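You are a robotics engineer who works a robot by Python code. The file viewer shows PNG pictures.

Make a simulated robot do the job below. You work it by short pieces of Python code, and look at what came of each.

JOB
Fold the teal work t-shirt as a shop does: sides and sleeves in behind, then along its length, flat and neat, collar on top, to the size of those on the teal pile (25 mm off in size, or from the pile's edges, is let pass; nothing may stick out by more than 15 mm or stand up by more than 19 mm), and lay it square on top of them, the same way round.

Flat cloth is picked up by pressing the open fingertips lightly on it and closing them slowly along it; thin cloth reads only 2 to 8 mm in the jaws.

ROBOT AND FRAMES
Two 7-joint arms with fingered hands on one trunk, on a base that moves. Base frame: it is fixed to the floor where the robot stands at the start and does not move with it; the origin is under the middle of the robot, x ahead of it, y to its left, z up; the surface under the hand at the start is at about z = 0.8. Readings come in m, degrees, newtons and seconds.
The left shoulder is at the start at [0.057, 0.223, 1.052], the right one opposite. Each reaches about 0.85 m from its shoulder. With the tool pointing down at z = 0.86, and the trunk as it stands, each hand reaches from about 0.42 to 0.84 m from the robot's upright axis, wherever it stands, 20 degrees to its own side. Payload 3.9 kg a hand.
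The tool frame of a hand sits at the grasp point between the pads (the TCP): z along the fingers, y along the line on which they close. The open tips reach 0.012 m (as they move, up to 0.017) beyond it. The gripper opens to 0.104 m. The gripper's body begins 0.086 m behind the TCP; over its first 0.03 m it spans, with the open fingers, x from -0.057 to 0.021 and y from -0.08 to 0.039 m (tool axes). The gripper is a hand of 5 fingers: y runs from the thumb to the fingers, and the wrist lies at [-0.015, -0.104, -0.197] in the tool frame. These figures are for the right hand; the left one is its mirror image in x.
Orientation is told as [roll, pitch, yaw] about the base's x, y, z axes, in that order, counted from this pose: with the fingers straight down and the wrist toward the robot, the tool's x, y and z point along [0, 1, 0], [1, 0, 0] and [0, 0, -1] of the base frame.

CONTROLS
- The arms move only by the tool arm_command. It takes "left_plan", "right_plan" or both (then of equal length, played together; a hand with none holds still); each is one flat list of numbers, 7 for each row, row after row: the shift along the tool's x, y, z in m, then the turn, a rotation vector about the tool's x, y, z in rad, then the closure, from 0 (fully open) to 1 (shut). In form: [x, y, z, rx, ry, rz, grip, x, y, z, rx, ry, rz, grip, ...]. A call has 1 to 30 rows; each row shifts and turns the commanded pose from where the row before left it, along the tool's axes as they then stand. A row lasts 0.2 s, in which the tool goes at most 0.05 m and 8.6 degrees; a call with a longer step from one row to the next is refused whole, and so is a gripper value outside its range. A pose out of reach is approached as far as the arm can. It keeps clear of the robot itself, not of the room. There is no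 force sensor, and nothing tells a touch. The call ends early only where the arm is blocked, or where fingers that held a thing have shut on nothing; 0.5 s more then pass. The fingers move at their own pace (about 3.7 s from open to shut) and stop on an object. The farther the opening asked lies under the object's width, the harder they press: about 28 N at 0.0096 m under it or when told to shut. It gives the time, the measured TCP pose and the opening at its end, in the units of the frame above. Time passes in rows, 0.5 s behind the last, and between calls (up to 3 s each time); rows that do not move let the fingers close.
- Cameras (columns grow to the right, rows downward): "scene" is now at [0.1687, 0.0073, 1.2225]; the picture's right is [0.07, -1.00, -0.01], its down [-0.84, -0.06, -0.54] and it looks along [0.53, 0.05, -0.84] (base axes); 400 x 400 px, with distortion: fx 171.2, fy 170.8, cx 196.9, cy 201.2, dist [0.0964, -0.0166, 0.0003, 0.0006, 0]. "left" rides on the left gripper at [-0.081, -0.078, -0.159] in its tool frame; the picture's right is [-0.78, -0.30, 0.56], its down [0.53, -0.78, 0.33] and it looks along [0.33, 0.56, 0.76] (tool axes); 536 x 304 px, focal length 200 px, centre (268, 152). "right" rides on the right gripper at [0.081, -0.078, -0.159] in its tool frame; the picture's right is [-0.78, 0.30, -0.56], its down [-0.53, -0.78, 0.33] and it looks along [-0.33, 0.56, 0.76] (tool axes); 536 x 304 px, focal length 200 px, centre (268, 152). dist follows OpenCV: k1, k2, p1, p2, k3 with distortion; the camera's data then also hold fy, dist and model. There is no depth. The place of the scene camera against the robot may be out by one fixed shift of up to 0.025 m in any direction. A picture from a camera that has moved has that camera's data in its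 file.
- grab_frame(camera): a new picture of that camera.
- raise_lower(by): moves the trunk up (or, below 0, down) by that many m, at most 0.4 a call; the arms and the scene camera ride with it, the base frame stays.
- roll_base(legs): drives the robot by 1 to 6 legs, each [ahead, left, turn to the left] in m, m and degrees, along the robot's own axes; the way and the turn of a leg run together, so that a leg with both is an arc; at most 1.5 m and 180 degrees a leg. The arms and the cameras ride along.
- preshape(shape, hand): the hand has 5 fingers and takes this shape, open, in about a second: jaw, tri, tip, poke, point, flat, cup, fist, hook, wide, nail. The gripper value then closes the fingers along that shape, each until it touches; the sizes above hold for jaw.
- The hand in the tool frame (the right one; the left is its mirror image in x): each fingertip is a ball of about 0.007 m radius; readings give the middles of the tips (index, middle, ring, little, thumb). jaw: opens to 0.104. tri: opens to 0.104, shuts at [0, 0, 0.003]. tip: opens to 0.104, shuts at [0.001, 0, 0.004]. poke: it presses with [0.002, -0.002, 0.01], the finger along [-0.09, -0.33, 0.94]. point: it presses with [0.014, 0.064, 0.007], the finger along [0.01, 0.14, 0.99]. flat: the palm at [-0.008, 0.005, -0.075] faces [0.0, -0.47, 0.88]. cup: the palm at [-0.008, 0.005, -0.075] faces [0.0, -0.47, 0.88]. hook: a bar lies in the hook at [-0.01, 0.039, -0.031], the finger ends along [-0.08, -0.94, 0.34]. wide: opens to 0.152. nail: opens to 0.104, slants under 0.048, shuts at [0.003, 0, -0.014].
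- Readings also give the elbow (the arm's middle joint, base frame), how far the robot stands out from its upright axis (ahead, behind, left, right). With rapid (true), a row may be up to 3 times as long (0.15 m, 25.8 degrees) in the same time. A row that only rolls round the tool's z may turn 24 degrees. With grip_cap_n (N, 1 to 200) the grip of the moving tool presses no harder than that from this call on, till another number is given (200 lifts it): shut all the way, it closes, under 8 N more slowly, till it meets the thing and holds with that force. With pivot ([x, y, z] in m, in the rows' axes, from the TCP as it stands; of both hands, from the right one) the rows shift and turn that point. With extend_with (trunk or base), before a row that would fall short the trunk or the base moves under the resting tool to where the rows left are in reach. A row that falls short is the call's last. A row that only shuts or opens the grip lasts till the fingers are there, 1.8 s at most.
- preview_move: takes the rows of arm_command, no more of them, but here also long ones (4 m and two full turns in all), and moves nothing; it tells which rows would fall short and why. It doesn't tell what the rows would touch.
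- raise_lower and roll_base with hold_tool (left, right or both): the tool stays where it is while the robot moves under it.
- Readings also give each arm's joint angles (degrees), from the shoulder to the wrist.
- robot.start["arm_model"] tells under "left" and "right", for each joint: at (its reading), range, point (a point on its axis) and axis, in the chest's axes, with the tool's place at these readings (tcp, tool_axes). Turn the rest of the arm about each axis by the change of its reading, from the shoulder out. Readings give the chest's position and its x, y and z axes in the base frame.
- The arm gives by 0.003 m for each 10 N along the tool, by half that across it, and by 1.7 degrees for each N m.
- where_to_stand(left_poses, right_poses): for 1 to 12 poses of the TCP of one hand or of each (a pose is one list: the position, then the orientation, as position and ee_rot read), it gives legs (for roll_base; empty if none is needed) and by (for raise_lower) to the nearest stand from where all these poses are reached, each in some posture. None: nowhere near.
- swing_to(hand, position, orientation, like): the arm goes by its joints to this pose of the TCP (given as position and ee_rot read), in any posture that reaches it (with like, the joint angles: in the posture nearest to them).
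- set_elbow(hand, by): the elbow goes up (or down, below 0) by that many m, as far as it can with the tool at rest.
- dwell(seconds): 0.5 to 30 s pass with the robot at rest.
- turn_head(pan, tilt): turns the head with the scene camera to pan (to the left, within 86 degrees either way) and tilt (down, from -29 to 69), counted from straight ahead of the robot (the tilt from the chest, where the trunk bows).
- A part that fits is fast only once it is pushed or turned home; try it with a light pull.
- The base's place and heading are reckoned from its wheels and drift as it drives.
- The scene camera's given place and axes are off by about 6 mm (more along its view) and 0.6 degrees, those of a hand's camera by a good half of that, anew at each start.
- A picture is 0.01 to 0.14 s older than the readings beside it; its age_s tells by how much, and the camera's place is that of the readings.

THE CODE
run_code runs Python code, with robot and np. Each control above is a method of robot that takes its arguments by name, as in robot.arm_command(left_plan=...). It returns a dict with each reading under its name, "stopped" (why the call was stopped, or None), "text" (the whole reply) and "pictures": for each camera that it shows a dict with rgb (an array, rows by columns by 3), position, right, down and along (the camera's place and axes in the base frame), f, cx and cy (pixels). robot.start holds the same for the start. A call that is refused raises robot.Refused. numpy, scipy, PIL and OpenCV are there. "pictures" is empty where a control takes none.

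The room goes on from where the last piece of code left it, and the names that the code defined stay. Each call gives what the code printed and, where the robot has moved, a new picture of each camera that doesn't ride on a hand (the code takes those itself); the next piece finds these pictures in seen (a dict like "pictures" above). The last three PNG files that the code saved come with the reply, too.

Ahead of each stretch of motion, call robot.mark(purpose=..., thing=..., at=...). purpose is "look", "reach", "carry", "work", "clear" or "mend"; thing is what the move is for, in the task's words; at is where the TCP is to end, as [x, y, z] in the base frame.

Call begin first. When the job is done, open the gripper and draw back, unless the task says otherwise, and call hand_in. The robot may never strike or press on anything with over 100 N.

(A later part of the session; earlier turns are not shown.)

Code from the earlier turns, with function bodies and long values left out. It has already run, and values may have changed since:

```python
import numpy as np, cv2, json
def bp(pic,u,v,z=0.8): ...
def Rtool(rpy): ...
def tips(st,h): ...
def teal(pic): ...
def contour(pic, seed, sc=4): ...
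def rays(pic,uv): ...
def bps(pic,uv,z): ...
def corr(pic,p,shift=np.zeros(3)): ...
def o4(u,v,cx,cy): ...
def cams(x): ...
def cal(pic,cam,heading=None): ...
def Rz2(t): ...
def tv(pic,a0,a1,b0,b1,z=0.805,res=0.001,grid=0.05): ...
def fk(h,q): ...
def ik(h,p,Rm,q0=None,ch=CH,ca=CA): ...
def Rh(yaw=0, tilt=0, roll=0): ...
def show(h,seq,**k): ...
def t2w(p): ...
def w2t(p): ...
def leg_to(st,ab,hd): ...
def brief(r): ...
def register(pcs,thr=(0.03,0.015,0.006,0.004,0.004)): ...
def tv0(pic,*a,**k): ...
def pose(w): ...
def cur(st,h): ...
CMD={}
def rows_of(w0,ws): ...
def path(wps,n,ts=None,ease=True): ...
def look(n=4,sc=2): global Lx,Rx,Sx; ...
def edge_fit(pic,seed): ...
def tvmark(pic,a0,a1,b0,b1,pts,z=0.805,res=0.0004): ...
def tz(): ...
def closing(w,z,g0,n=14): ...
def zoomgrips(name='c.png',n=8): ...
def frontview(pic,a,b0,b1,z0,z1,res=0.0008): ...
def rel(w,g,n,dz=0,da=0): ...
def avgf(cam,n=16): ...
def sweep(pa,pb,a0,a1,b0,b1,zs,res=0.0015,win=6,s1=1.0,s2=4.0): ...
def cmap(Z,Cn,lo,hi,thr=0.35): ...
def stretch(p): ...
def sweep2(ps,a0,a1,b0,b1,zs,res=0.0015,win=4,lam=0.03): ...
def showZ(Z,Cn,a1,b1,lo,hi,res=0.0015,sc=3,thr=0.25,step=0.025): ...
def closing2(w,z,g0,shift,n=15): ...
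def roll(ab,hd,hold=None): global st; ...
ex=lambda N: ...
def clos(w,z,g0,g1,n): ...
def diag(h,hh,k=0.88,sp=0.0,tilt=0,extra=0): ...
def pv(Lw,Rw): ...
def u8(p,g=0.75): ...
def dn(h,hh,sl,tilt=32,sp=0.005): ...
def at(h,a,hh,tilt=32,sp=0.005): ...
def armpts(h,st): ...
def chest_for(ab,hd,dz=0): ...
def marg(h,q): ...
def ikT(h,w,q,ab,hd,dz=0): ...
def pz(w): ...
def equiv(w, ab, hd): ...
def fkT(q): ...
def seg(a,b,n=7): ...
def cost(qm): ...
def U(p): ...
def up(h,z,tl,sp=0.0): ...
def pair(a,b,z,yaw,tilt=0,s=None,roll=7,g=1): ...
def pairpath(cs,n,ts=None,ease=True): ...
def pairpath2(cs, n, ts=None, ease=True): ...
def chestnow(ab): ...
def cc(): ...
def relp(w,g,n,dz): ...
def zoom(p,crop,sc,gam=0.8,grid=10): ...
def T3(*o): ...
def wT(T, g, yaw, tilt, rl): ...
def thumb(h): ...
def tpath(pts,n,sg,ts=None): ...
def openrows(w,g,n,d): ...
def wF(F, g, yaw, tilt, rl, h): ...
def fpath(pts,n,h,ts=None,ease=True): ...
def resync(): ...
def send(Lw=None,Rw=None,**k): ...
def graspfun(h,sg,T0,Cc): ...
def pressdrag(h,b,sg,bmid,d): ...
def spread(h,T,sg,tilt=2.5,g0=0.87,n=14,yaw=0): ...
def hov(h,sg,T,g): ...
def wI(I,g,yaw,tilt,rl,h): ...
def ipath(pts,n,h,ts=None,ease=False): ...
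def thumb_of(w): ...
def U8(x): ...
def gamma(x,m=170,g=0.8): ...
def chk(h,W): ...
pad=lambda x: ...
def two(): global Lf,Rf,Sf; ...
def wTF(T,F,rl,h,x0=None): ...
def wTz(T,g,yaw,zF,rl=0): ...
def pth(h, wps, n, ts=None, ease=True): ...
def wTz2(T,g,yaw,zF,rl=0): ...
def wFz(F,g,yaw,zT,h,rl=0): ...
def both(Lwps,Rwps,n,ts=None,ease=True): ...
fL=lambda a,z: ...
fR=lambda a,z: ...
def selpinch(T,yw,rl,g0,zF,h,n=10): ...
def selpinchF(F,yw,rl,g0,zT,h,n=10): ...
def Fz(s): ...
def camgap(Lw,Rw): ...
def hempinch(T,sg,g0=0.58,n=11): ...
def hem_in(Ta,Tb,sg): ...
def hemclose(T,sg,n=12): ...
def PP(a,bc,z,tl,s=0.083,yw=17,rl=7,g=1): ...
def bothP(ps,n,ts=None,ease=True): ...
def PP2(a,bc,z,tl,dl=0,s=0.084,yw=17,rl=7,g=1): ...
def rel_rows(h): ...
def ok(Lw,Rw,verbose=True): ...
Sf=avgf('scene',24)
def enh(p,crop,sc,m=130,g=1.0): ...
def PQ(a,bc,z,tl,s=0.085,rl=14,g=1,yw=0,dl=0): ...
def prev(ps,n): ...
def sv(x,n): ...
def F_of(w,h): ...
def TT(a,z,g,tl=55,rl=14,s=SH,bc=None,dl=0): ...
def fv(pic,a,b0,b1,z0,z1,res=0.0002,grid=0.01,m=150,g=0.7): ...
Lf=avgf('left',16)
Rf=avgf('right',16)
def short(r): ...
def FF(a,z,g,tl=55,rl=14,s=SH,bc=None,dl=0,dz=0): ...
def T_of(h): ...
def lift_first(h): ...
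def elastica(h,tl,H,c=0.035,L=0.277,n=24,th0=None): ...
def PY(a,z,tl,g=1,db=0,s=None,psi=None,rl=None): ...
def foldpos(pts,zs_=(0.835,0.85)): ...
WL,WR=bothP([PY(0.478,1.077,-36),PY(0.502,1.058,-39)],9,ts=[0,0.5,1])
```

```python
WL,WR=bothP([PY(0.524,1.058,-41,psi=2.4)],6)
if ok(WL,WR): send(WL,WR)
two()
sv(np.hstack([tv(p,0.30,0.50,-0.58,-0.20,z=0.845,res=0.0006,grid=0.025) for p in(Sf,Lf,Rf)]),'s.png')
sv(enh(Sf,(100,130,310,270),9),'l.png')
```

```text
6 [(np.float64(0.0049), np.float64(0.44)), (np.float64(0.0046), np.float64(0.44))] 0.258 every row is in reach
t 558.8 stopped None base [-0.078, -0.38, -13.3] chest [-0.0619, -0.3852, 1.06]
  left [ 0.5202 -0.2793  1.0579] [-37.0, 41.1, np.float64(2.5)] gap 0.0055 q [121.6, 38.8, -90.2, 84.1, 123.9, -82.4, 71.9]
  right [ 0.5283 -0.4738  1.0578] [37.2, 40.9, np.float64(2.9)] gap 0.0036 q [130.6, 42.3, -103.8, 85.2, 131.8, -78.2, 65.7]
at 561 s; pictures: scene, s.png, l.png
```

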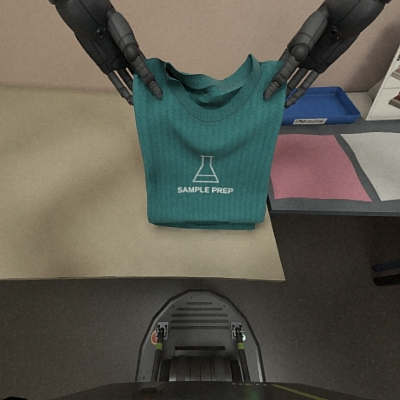

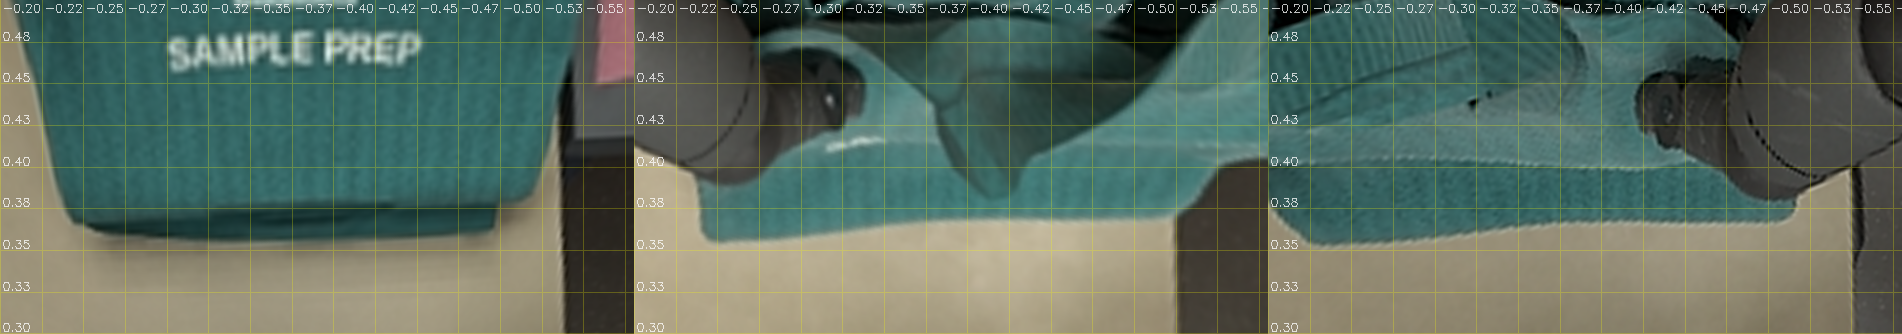

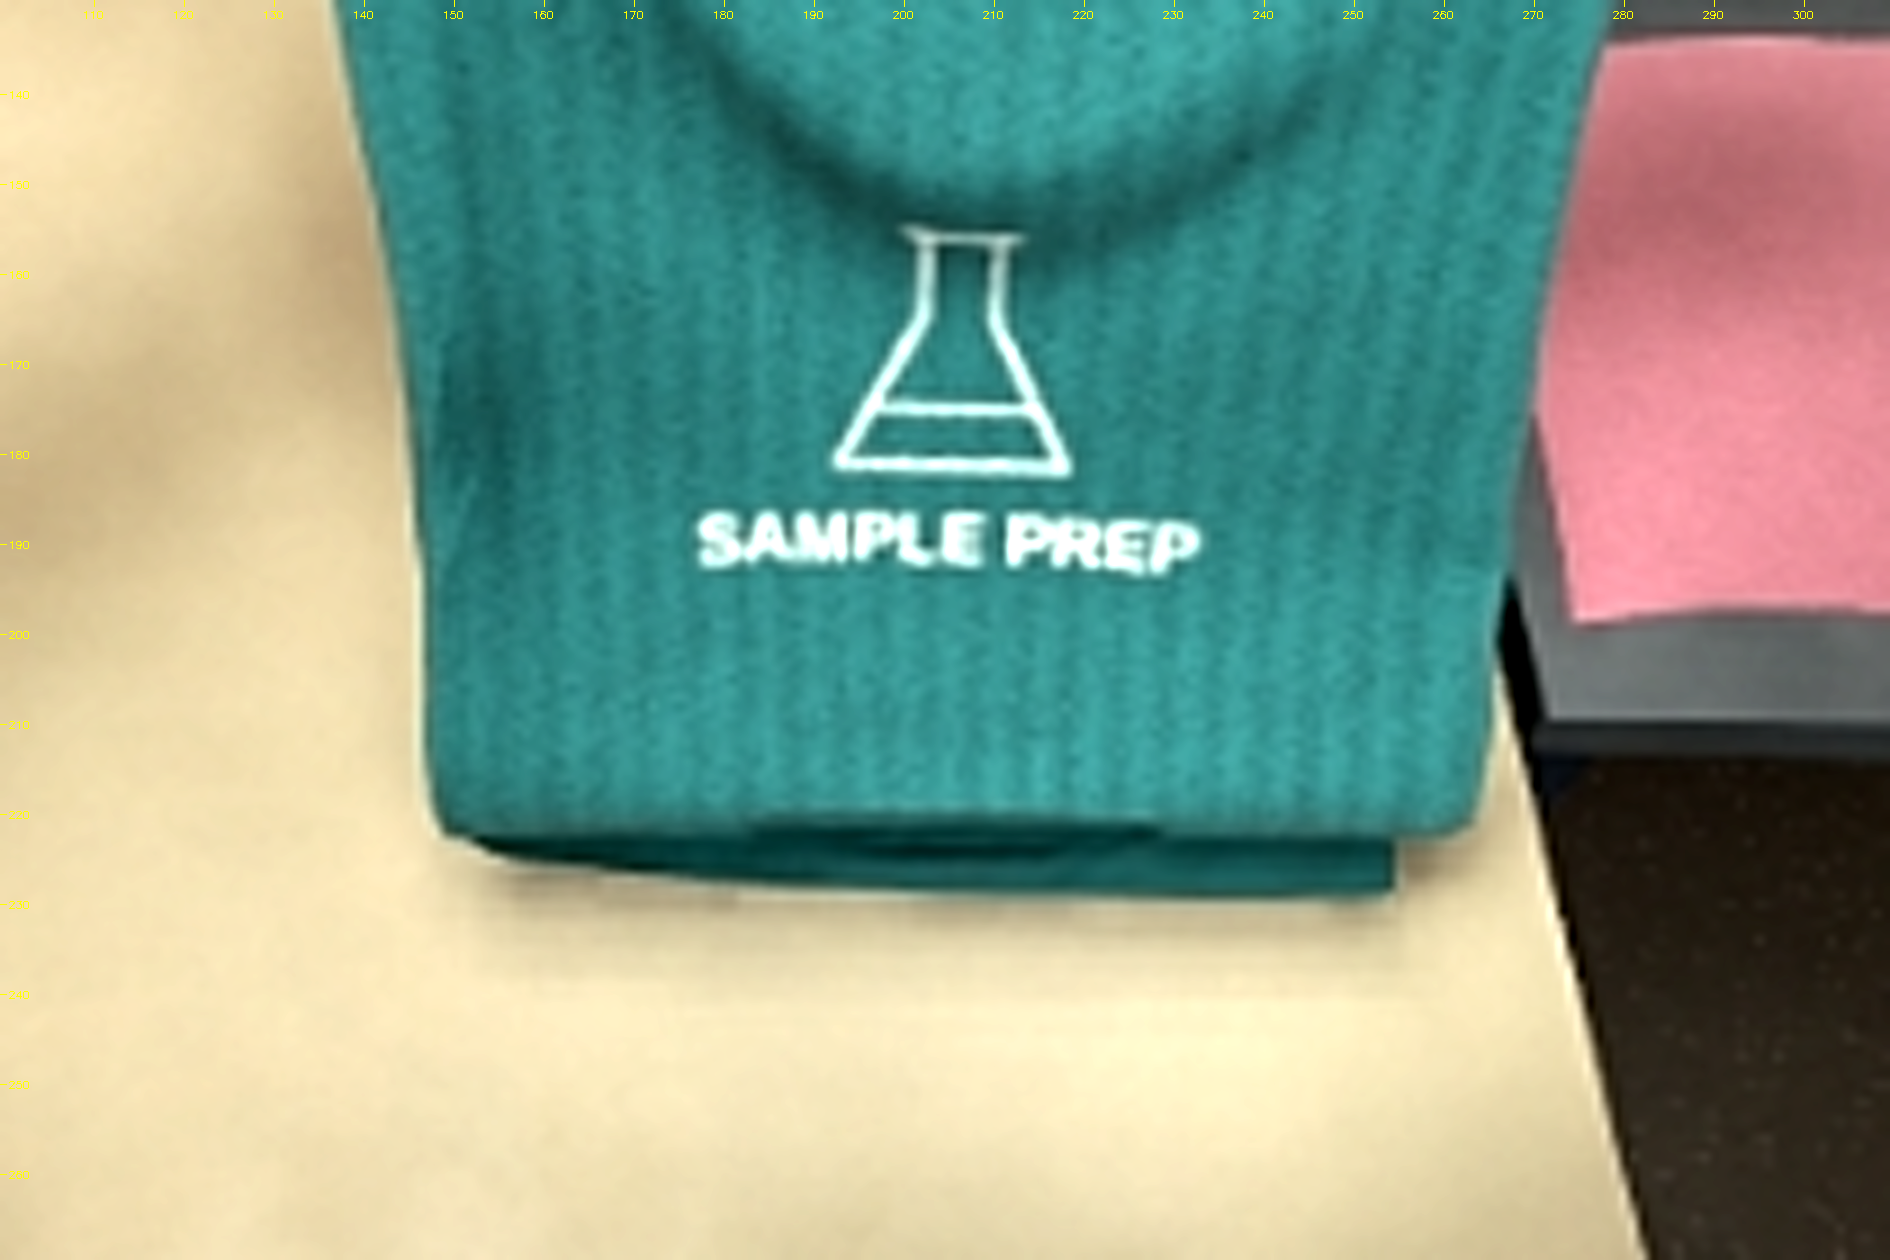

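```python
WL,WR=bothP([PY(0.562,1.015,-46,psi=2.4),PY(0.594,0.975,-50,psi=2.4),PY(0.620,0.937,-53,psi=2.4)],16,ts=[0,0.37,0.7,1])
if ok(WL,WR): send(WL,WR)
two()
sv(np.hstack([tv(p,0.30,0.80,-0.58,-0.20,z=0.855,res=0.0006,grid=0.025) for p in(Sf,Lf,Rf)]),'s.png')
sv(enh(Sf,(100,70,310,250),8),'t.png'); sv(np.vstack([np.array(enh(Lf,(100,0,536,304),3,m=130,g=0.8)),np.array(enh(Rf,(0,0,436,304),3,m=130,g=0.8))]),'l.png')
```

```text
16 [(np.float64(0.0128), np.float64(1.04)), (np.float64(0.0128), np.float64(1.04))] 0.258 every row is in reach
t 567.5 stopped None base [-0.078, -0.38, -13.3] chest [-0.0608, -0.3853, 1.0598]
  left [ 0.6161 -0.2733  0.937 ] [-36.9, 53.1, np.float64(2.3)] gap 0.0053 q [106.1, 21.3, -92.9, 46.6, 124.7, -89.6, 52.3]
  right [ 0.6245 -0.4679  0.9374] [37.2, 53.0, np.float64(2.8)] gap 0.0036 q [111.7, 24.5, -106.8, 48.9, 136.2, -85.8, 48.3]
at 568 s; pictures: scene, s.png, t.png, l.png
```

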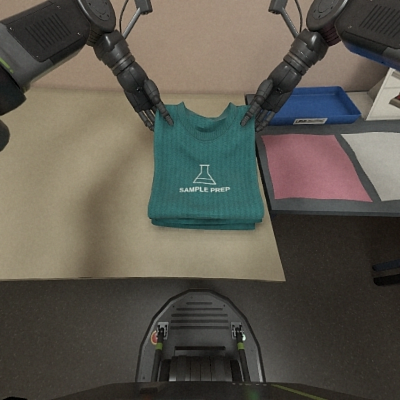

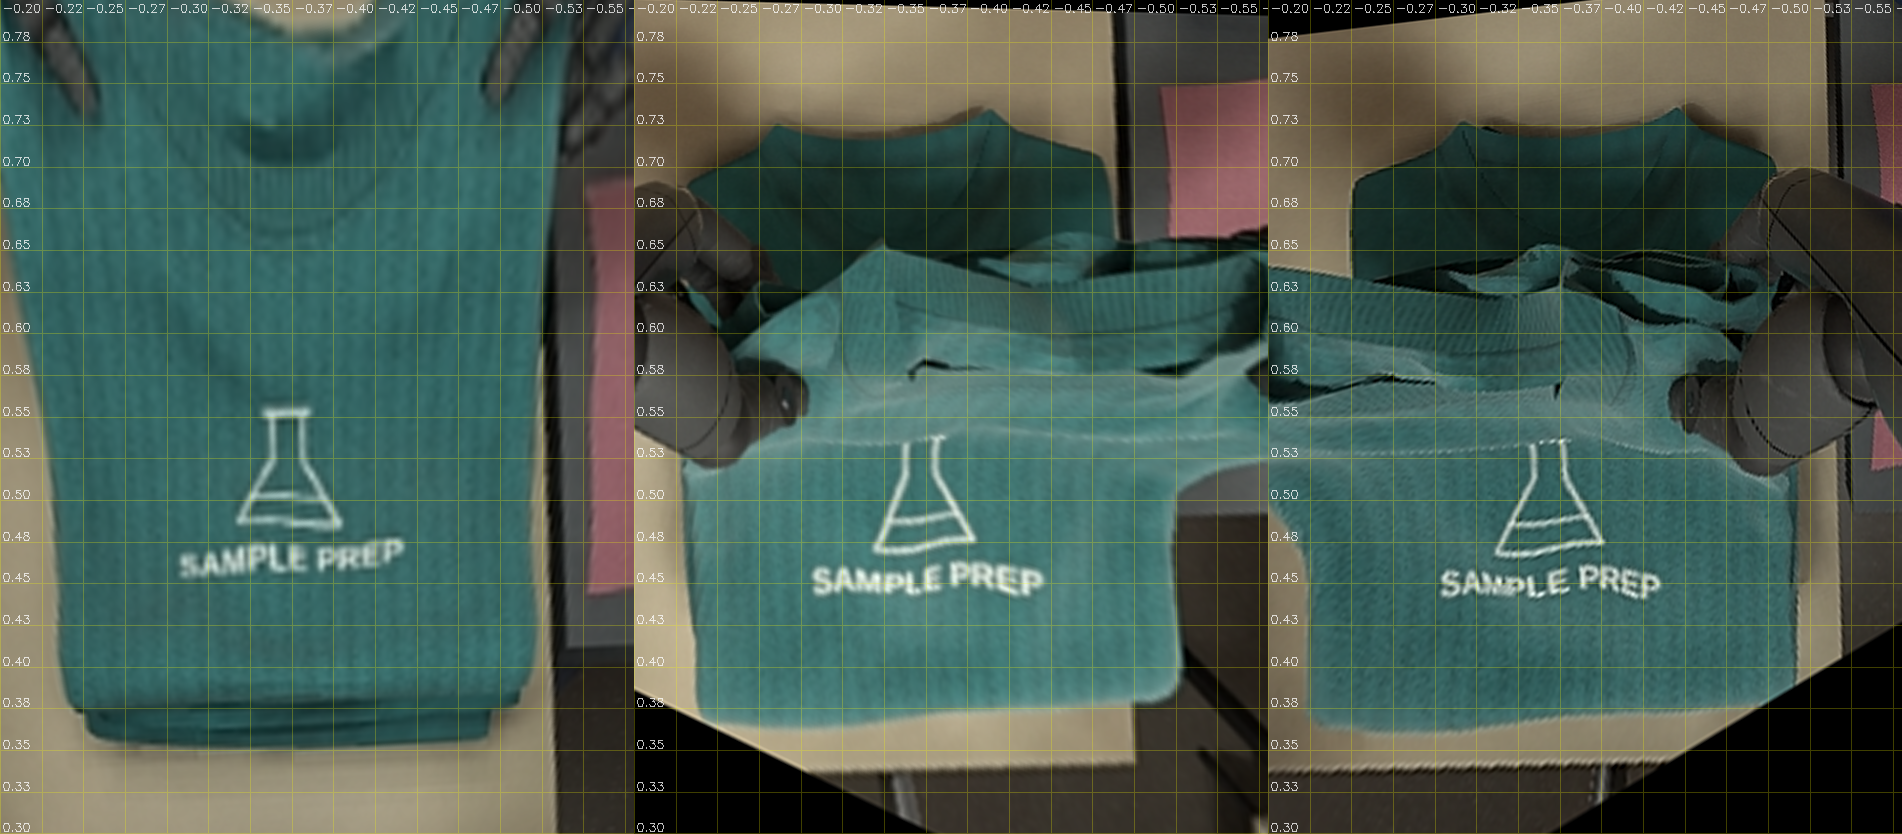

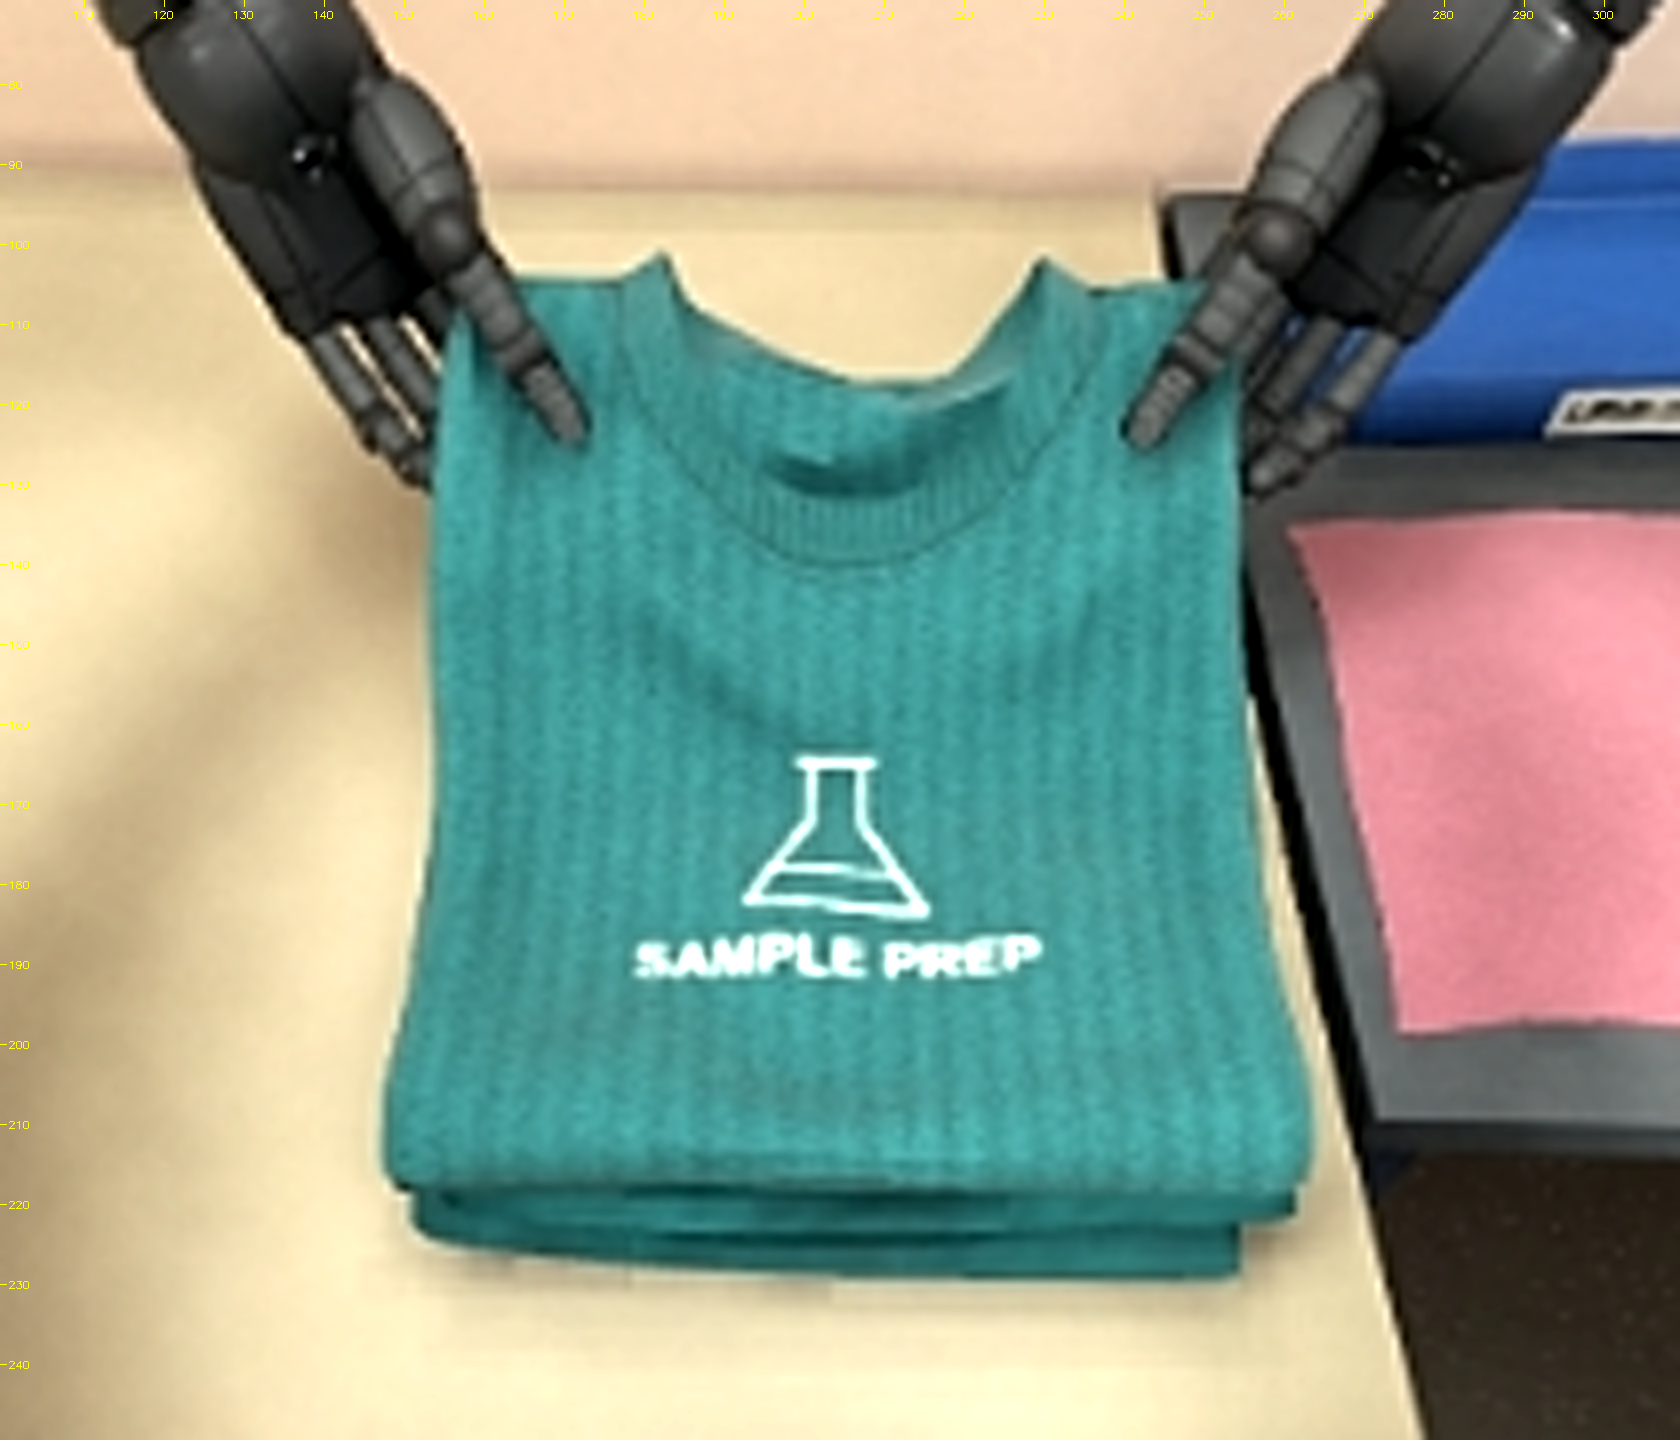

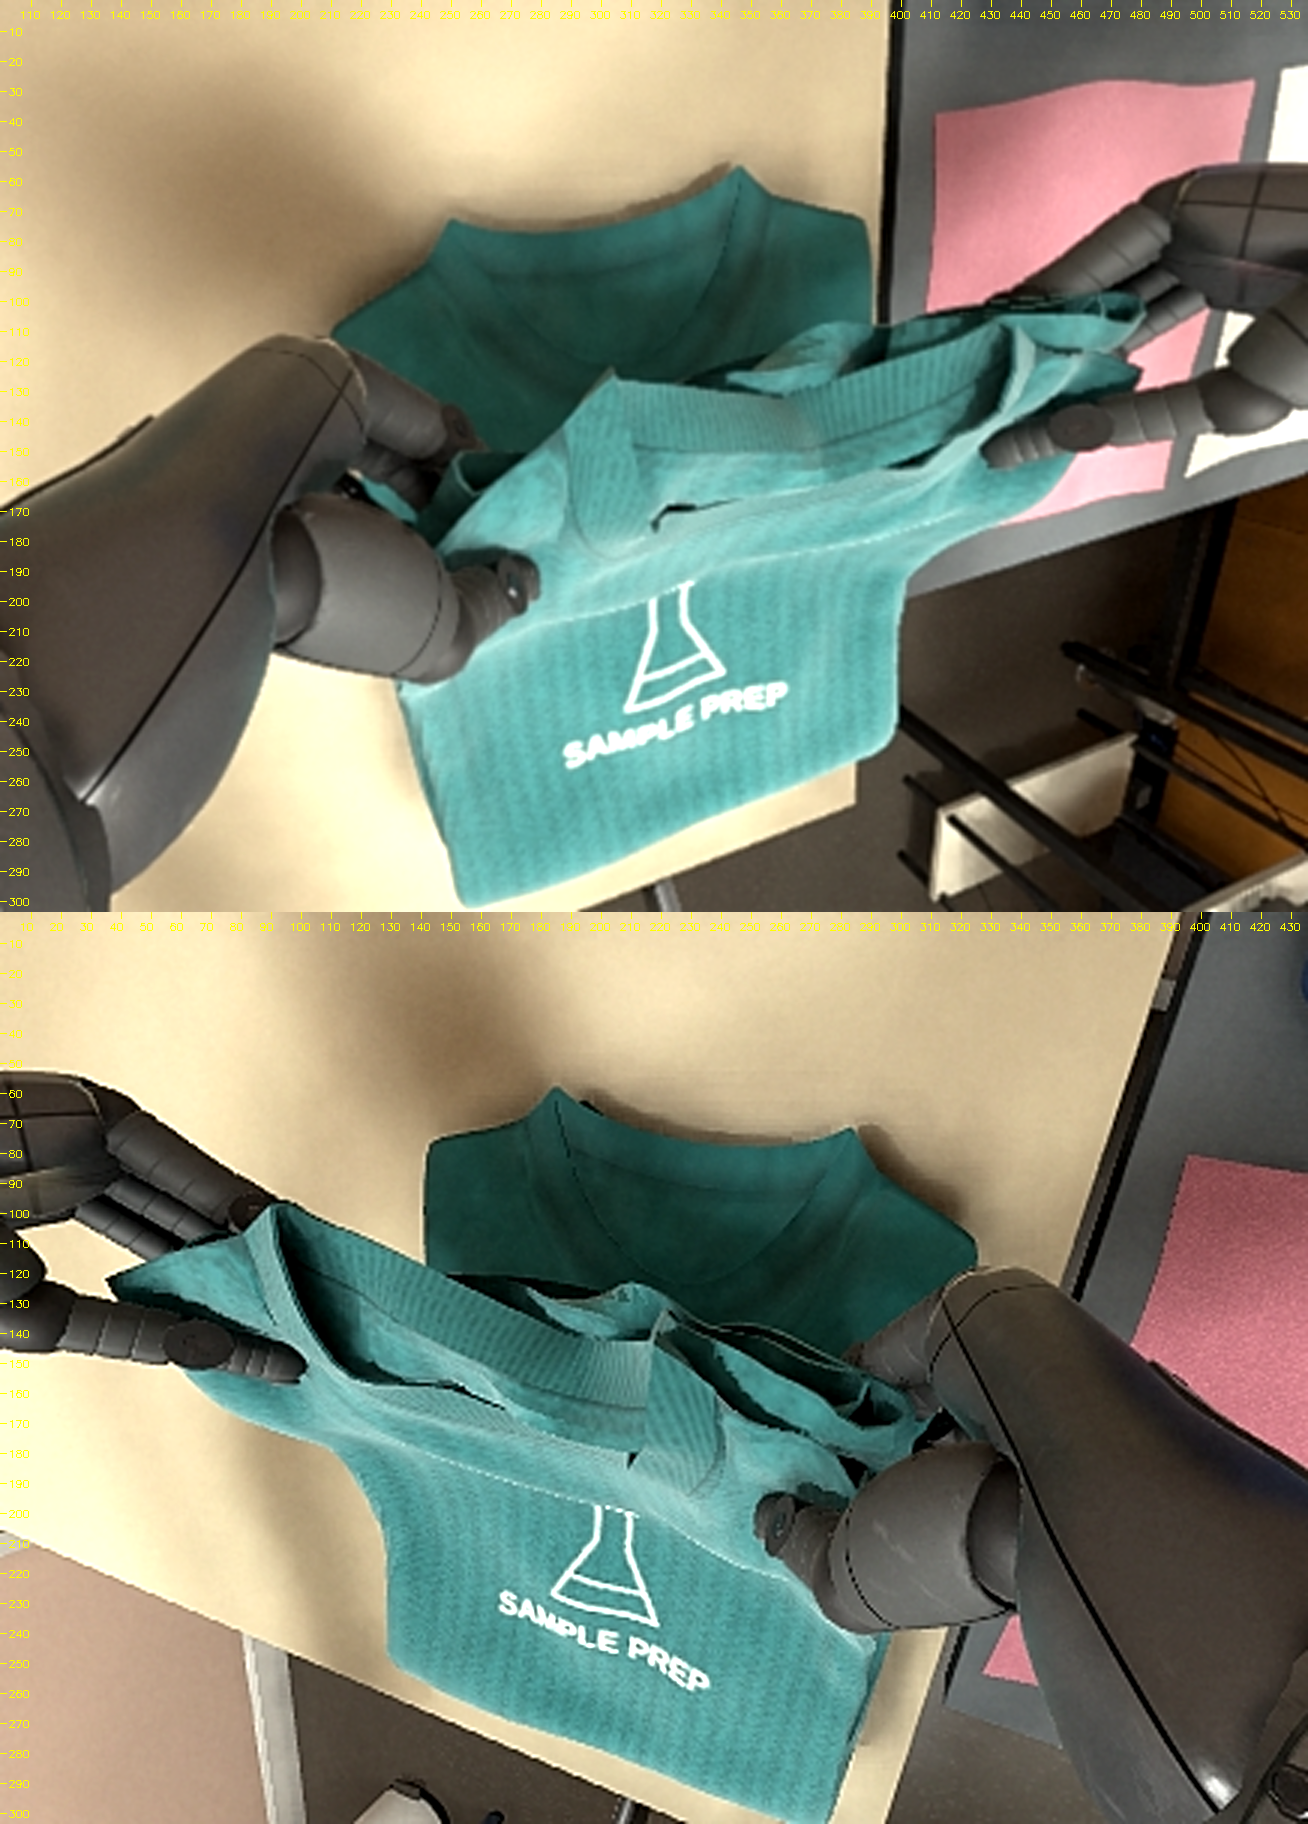

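```python
for tf in(-58,-55,-52):
    WL,WR=bothP([PY(0.637,0.905,(tf-53)/2,psi=2.4),PY(0.647,0.877,tf,psi=2.4)],9,ts=[0,0.53,1])
    if ok(WL,WR): send(WL,WR); tz(); break
two()
sv(np.hstack([tv(p,0.30,0.80,-0.58,-0.20,z=0.855,res=0.0006,grid=0.025) for p in(Sf,Lf,Rf)]),'s.png')
sv(enh(Sf,(100,70,310,250),8),'t.png'); sv(np.vstack([np.array(enh(Lf,(100,0,536,304),3,m=130,g=0.8)),np.array(enh(Rf,(0,0,436,304),3,m=130,g=0.8))]),'l.png')
```

```text
9 [(np.float64(0.0096), np.float64(0.73)), (np.float64(0.0096), np.float64(0.73))] 0.258 left hand would fall short: row 9 (row 9: the arm is stretched; short by 0.005 m and 0.0 degrees; the last pose is in reach with the trunk moved by -0.15 m; with extend_with the robot looks for a place from which the rows are in reach)
9 [(np.float64(0.0096), np.float64(0.29)), (np.float64(0.0096), np.float64(0.29))] 0.258 every row is in reach
t 570.5 stopped None base [-0.078, -0.38, -13.3] chest [-0.0607, -0.3854, 1.0598]
  left [ 0.644  -0.2716  0.8768] [-37.0, 55.1, np.float64(2.4)] gap 0.0055 q [99.5, 10.2, -92.2, 23.1, 122.6, -93.3, 40.3]
  right [ 0.6513 -0.4665  0.8767] [36.5, 54.8, np.float64(2.2)] gap 0.0036 q [102.9, 15.5, -105.4, 29.6, 134.4, -89.6, 39.6]
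left [[0.6521, -0.2809, 0.8687], [0.6435, -0.2652, 0.8633], [0.6336, -0.2508, 0.8618], [0.6331, -0.2304, 0.8621], [0.6414, -0.2738, 0.8824]]
right [[0.6559, -0.461, 0.867], [0.6486, -0.4728, 0.8641], [0.6412, -0.4882, 0.8645], [0.6442, -0.5075, 0.8634], [0.6458, -0.4652, 0.8816]]
at 571 s; pictures: scene, s.png, t.png, l.png
```

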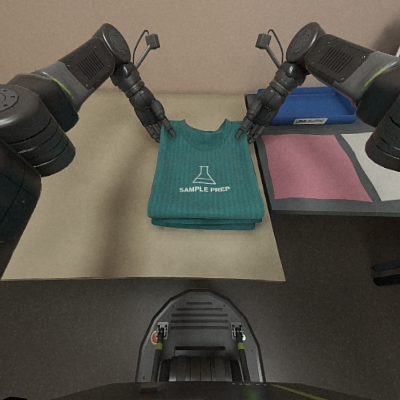

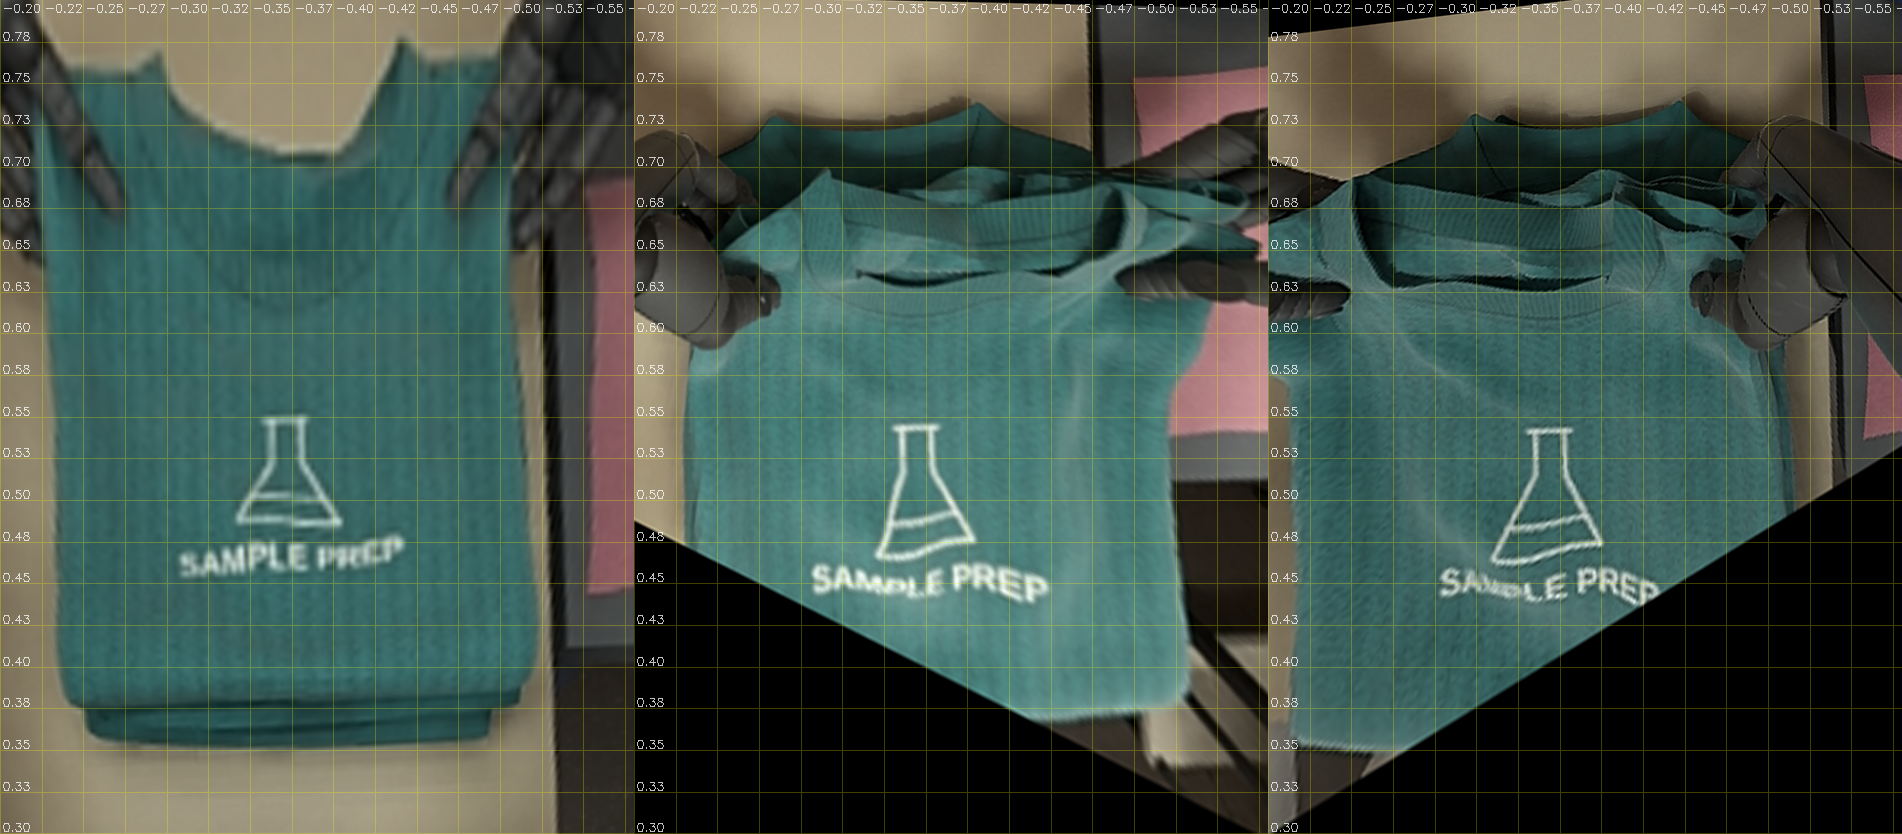

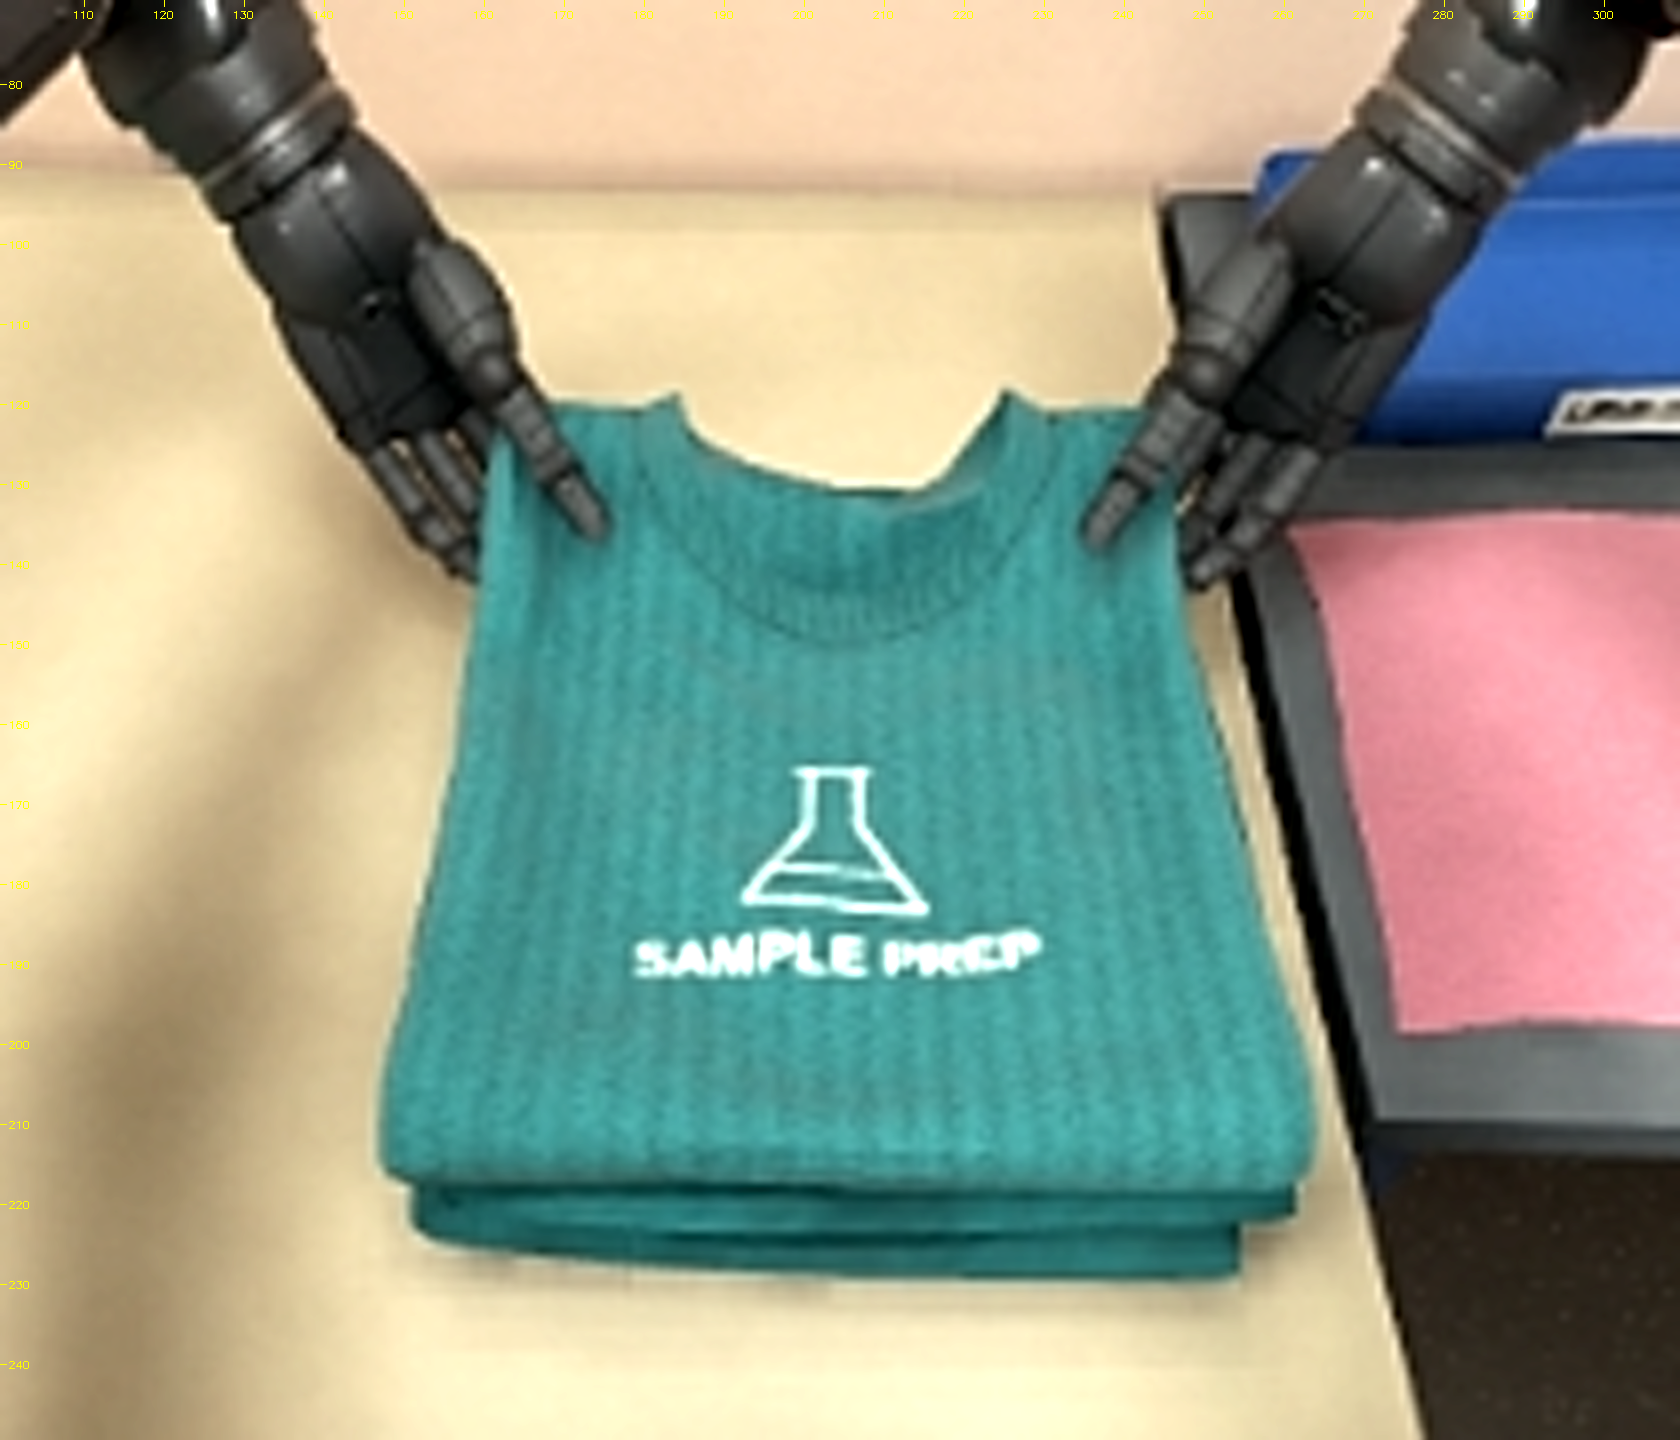

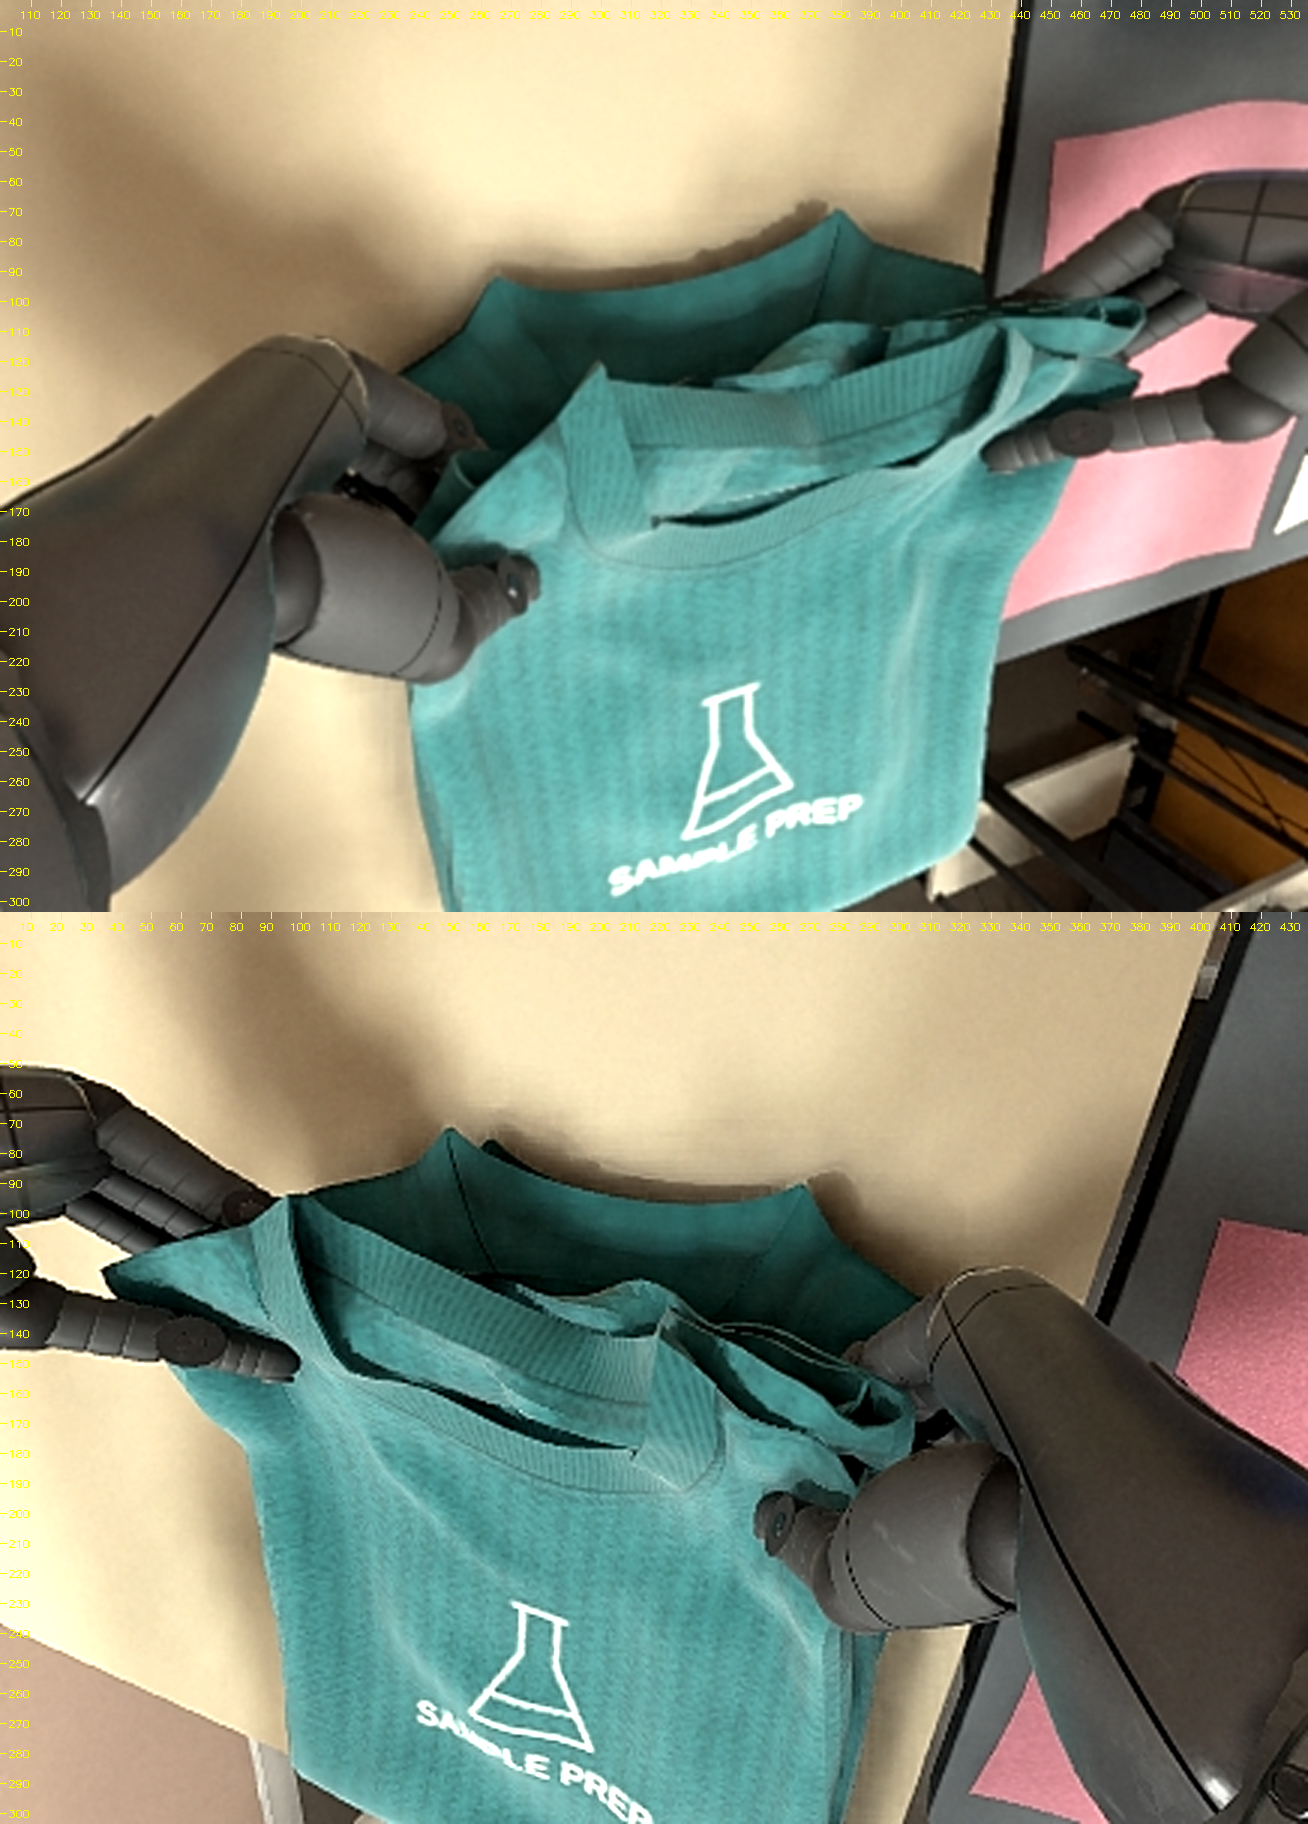

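```python
Ws={}
for h,sg in(('left',1),('right',-1)):
    c=CMD[h]; f=F_of(c,h); o=np.array([-0.042*sg,sg,0]); u=np.array([1,0.042,0]); y_,t_,r_=c[3:6]
    pts=[np.r_[f,1,y_,t_,r_],np.r_[f+[0,0,0.002],0.74,y_,t_+1,r_],np.r_[f+0.024*o+0.009*u+[0,0,0.002],0.66,y_,t_+4,r_],np.r_[f+0.056*o+0.018*u+[0,0,0.004],0.66,y_,t_+9,r_],np.r_[f+0.075*o+0.012*u+[0,0,0.02],0.66,y_,t_+14,r_*0.9]]
    Ws[h]=fpath(pts,22,h,[0,0.28,0.52,0.8,1],ease=False)
if ok(Ws['left'],Ws['right']):
    robot.mark(purpose='clear',thing='teal work t-shirt (let go on the pile)',at=t2w(Ws['right'][-1][:3]).tolist())
    send(Ws['left'],Ws['right']); tz()
two()
sv(np.hstack([tv(p,0.30,0.80,-0.58,-0.20,z=0.855,res=0.0006,grid=0.025) for p in(Sf,Lf,Rf)]),'s.png')
sv(enh(Sf,(100,70,310,250),8),'t.png'); sv(np.vstack([np.array(enh(Lf,(100,0,536,304),3,m=130,g=0.8)),np.array(enh(Rf,(0,0,436,304),3,m=130,g=0.8))]),'l.png')
```

```text
22 [(np.float64(0.0067), np.float64(1.73)), (np.float64(0.0067), np.float64(1.73))] 0.258 every row is in reach
t 576.2 stopped None base [-0.0781, -0.38, -13.3] chest [-0.0609, -0.3853, 1.0594]
  left [ 0.6367 -0.1968  0.908 ] [-33.2, 41.0, np.float64(2.4)] gap 0.0349 q [105.3, 29.3, -94.0, 49.9, 118.8, -82.7, 40.2]
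  right [ 0.651  -0.5409  0.9087] [33.4, 41.0, np.float64(2.7)] gap 0.0336 q [110.7, 32.0, -106.7, 51.2, 128.9, -79.1, 36.4]
left [[0.6551, -0.2024, 0.8921], [0.6496, -0.1888, 0.8844], [0.6443, -0.1725, 0.8799], [0.6466, -0.1541, 0.8803], [0.6156, -0.199, 0.923]]
right [[0.6689, -0.5327, 0.8916], [0.6634, -0.547, 0.8853], [0.6613, -0.5643, 0.8811], [0.6646, -0.5834, 0.8805], [0.6298, -0.5404, 0.9224]]
at 576 s; pictures: scene, s.png, t.png, l.png
```

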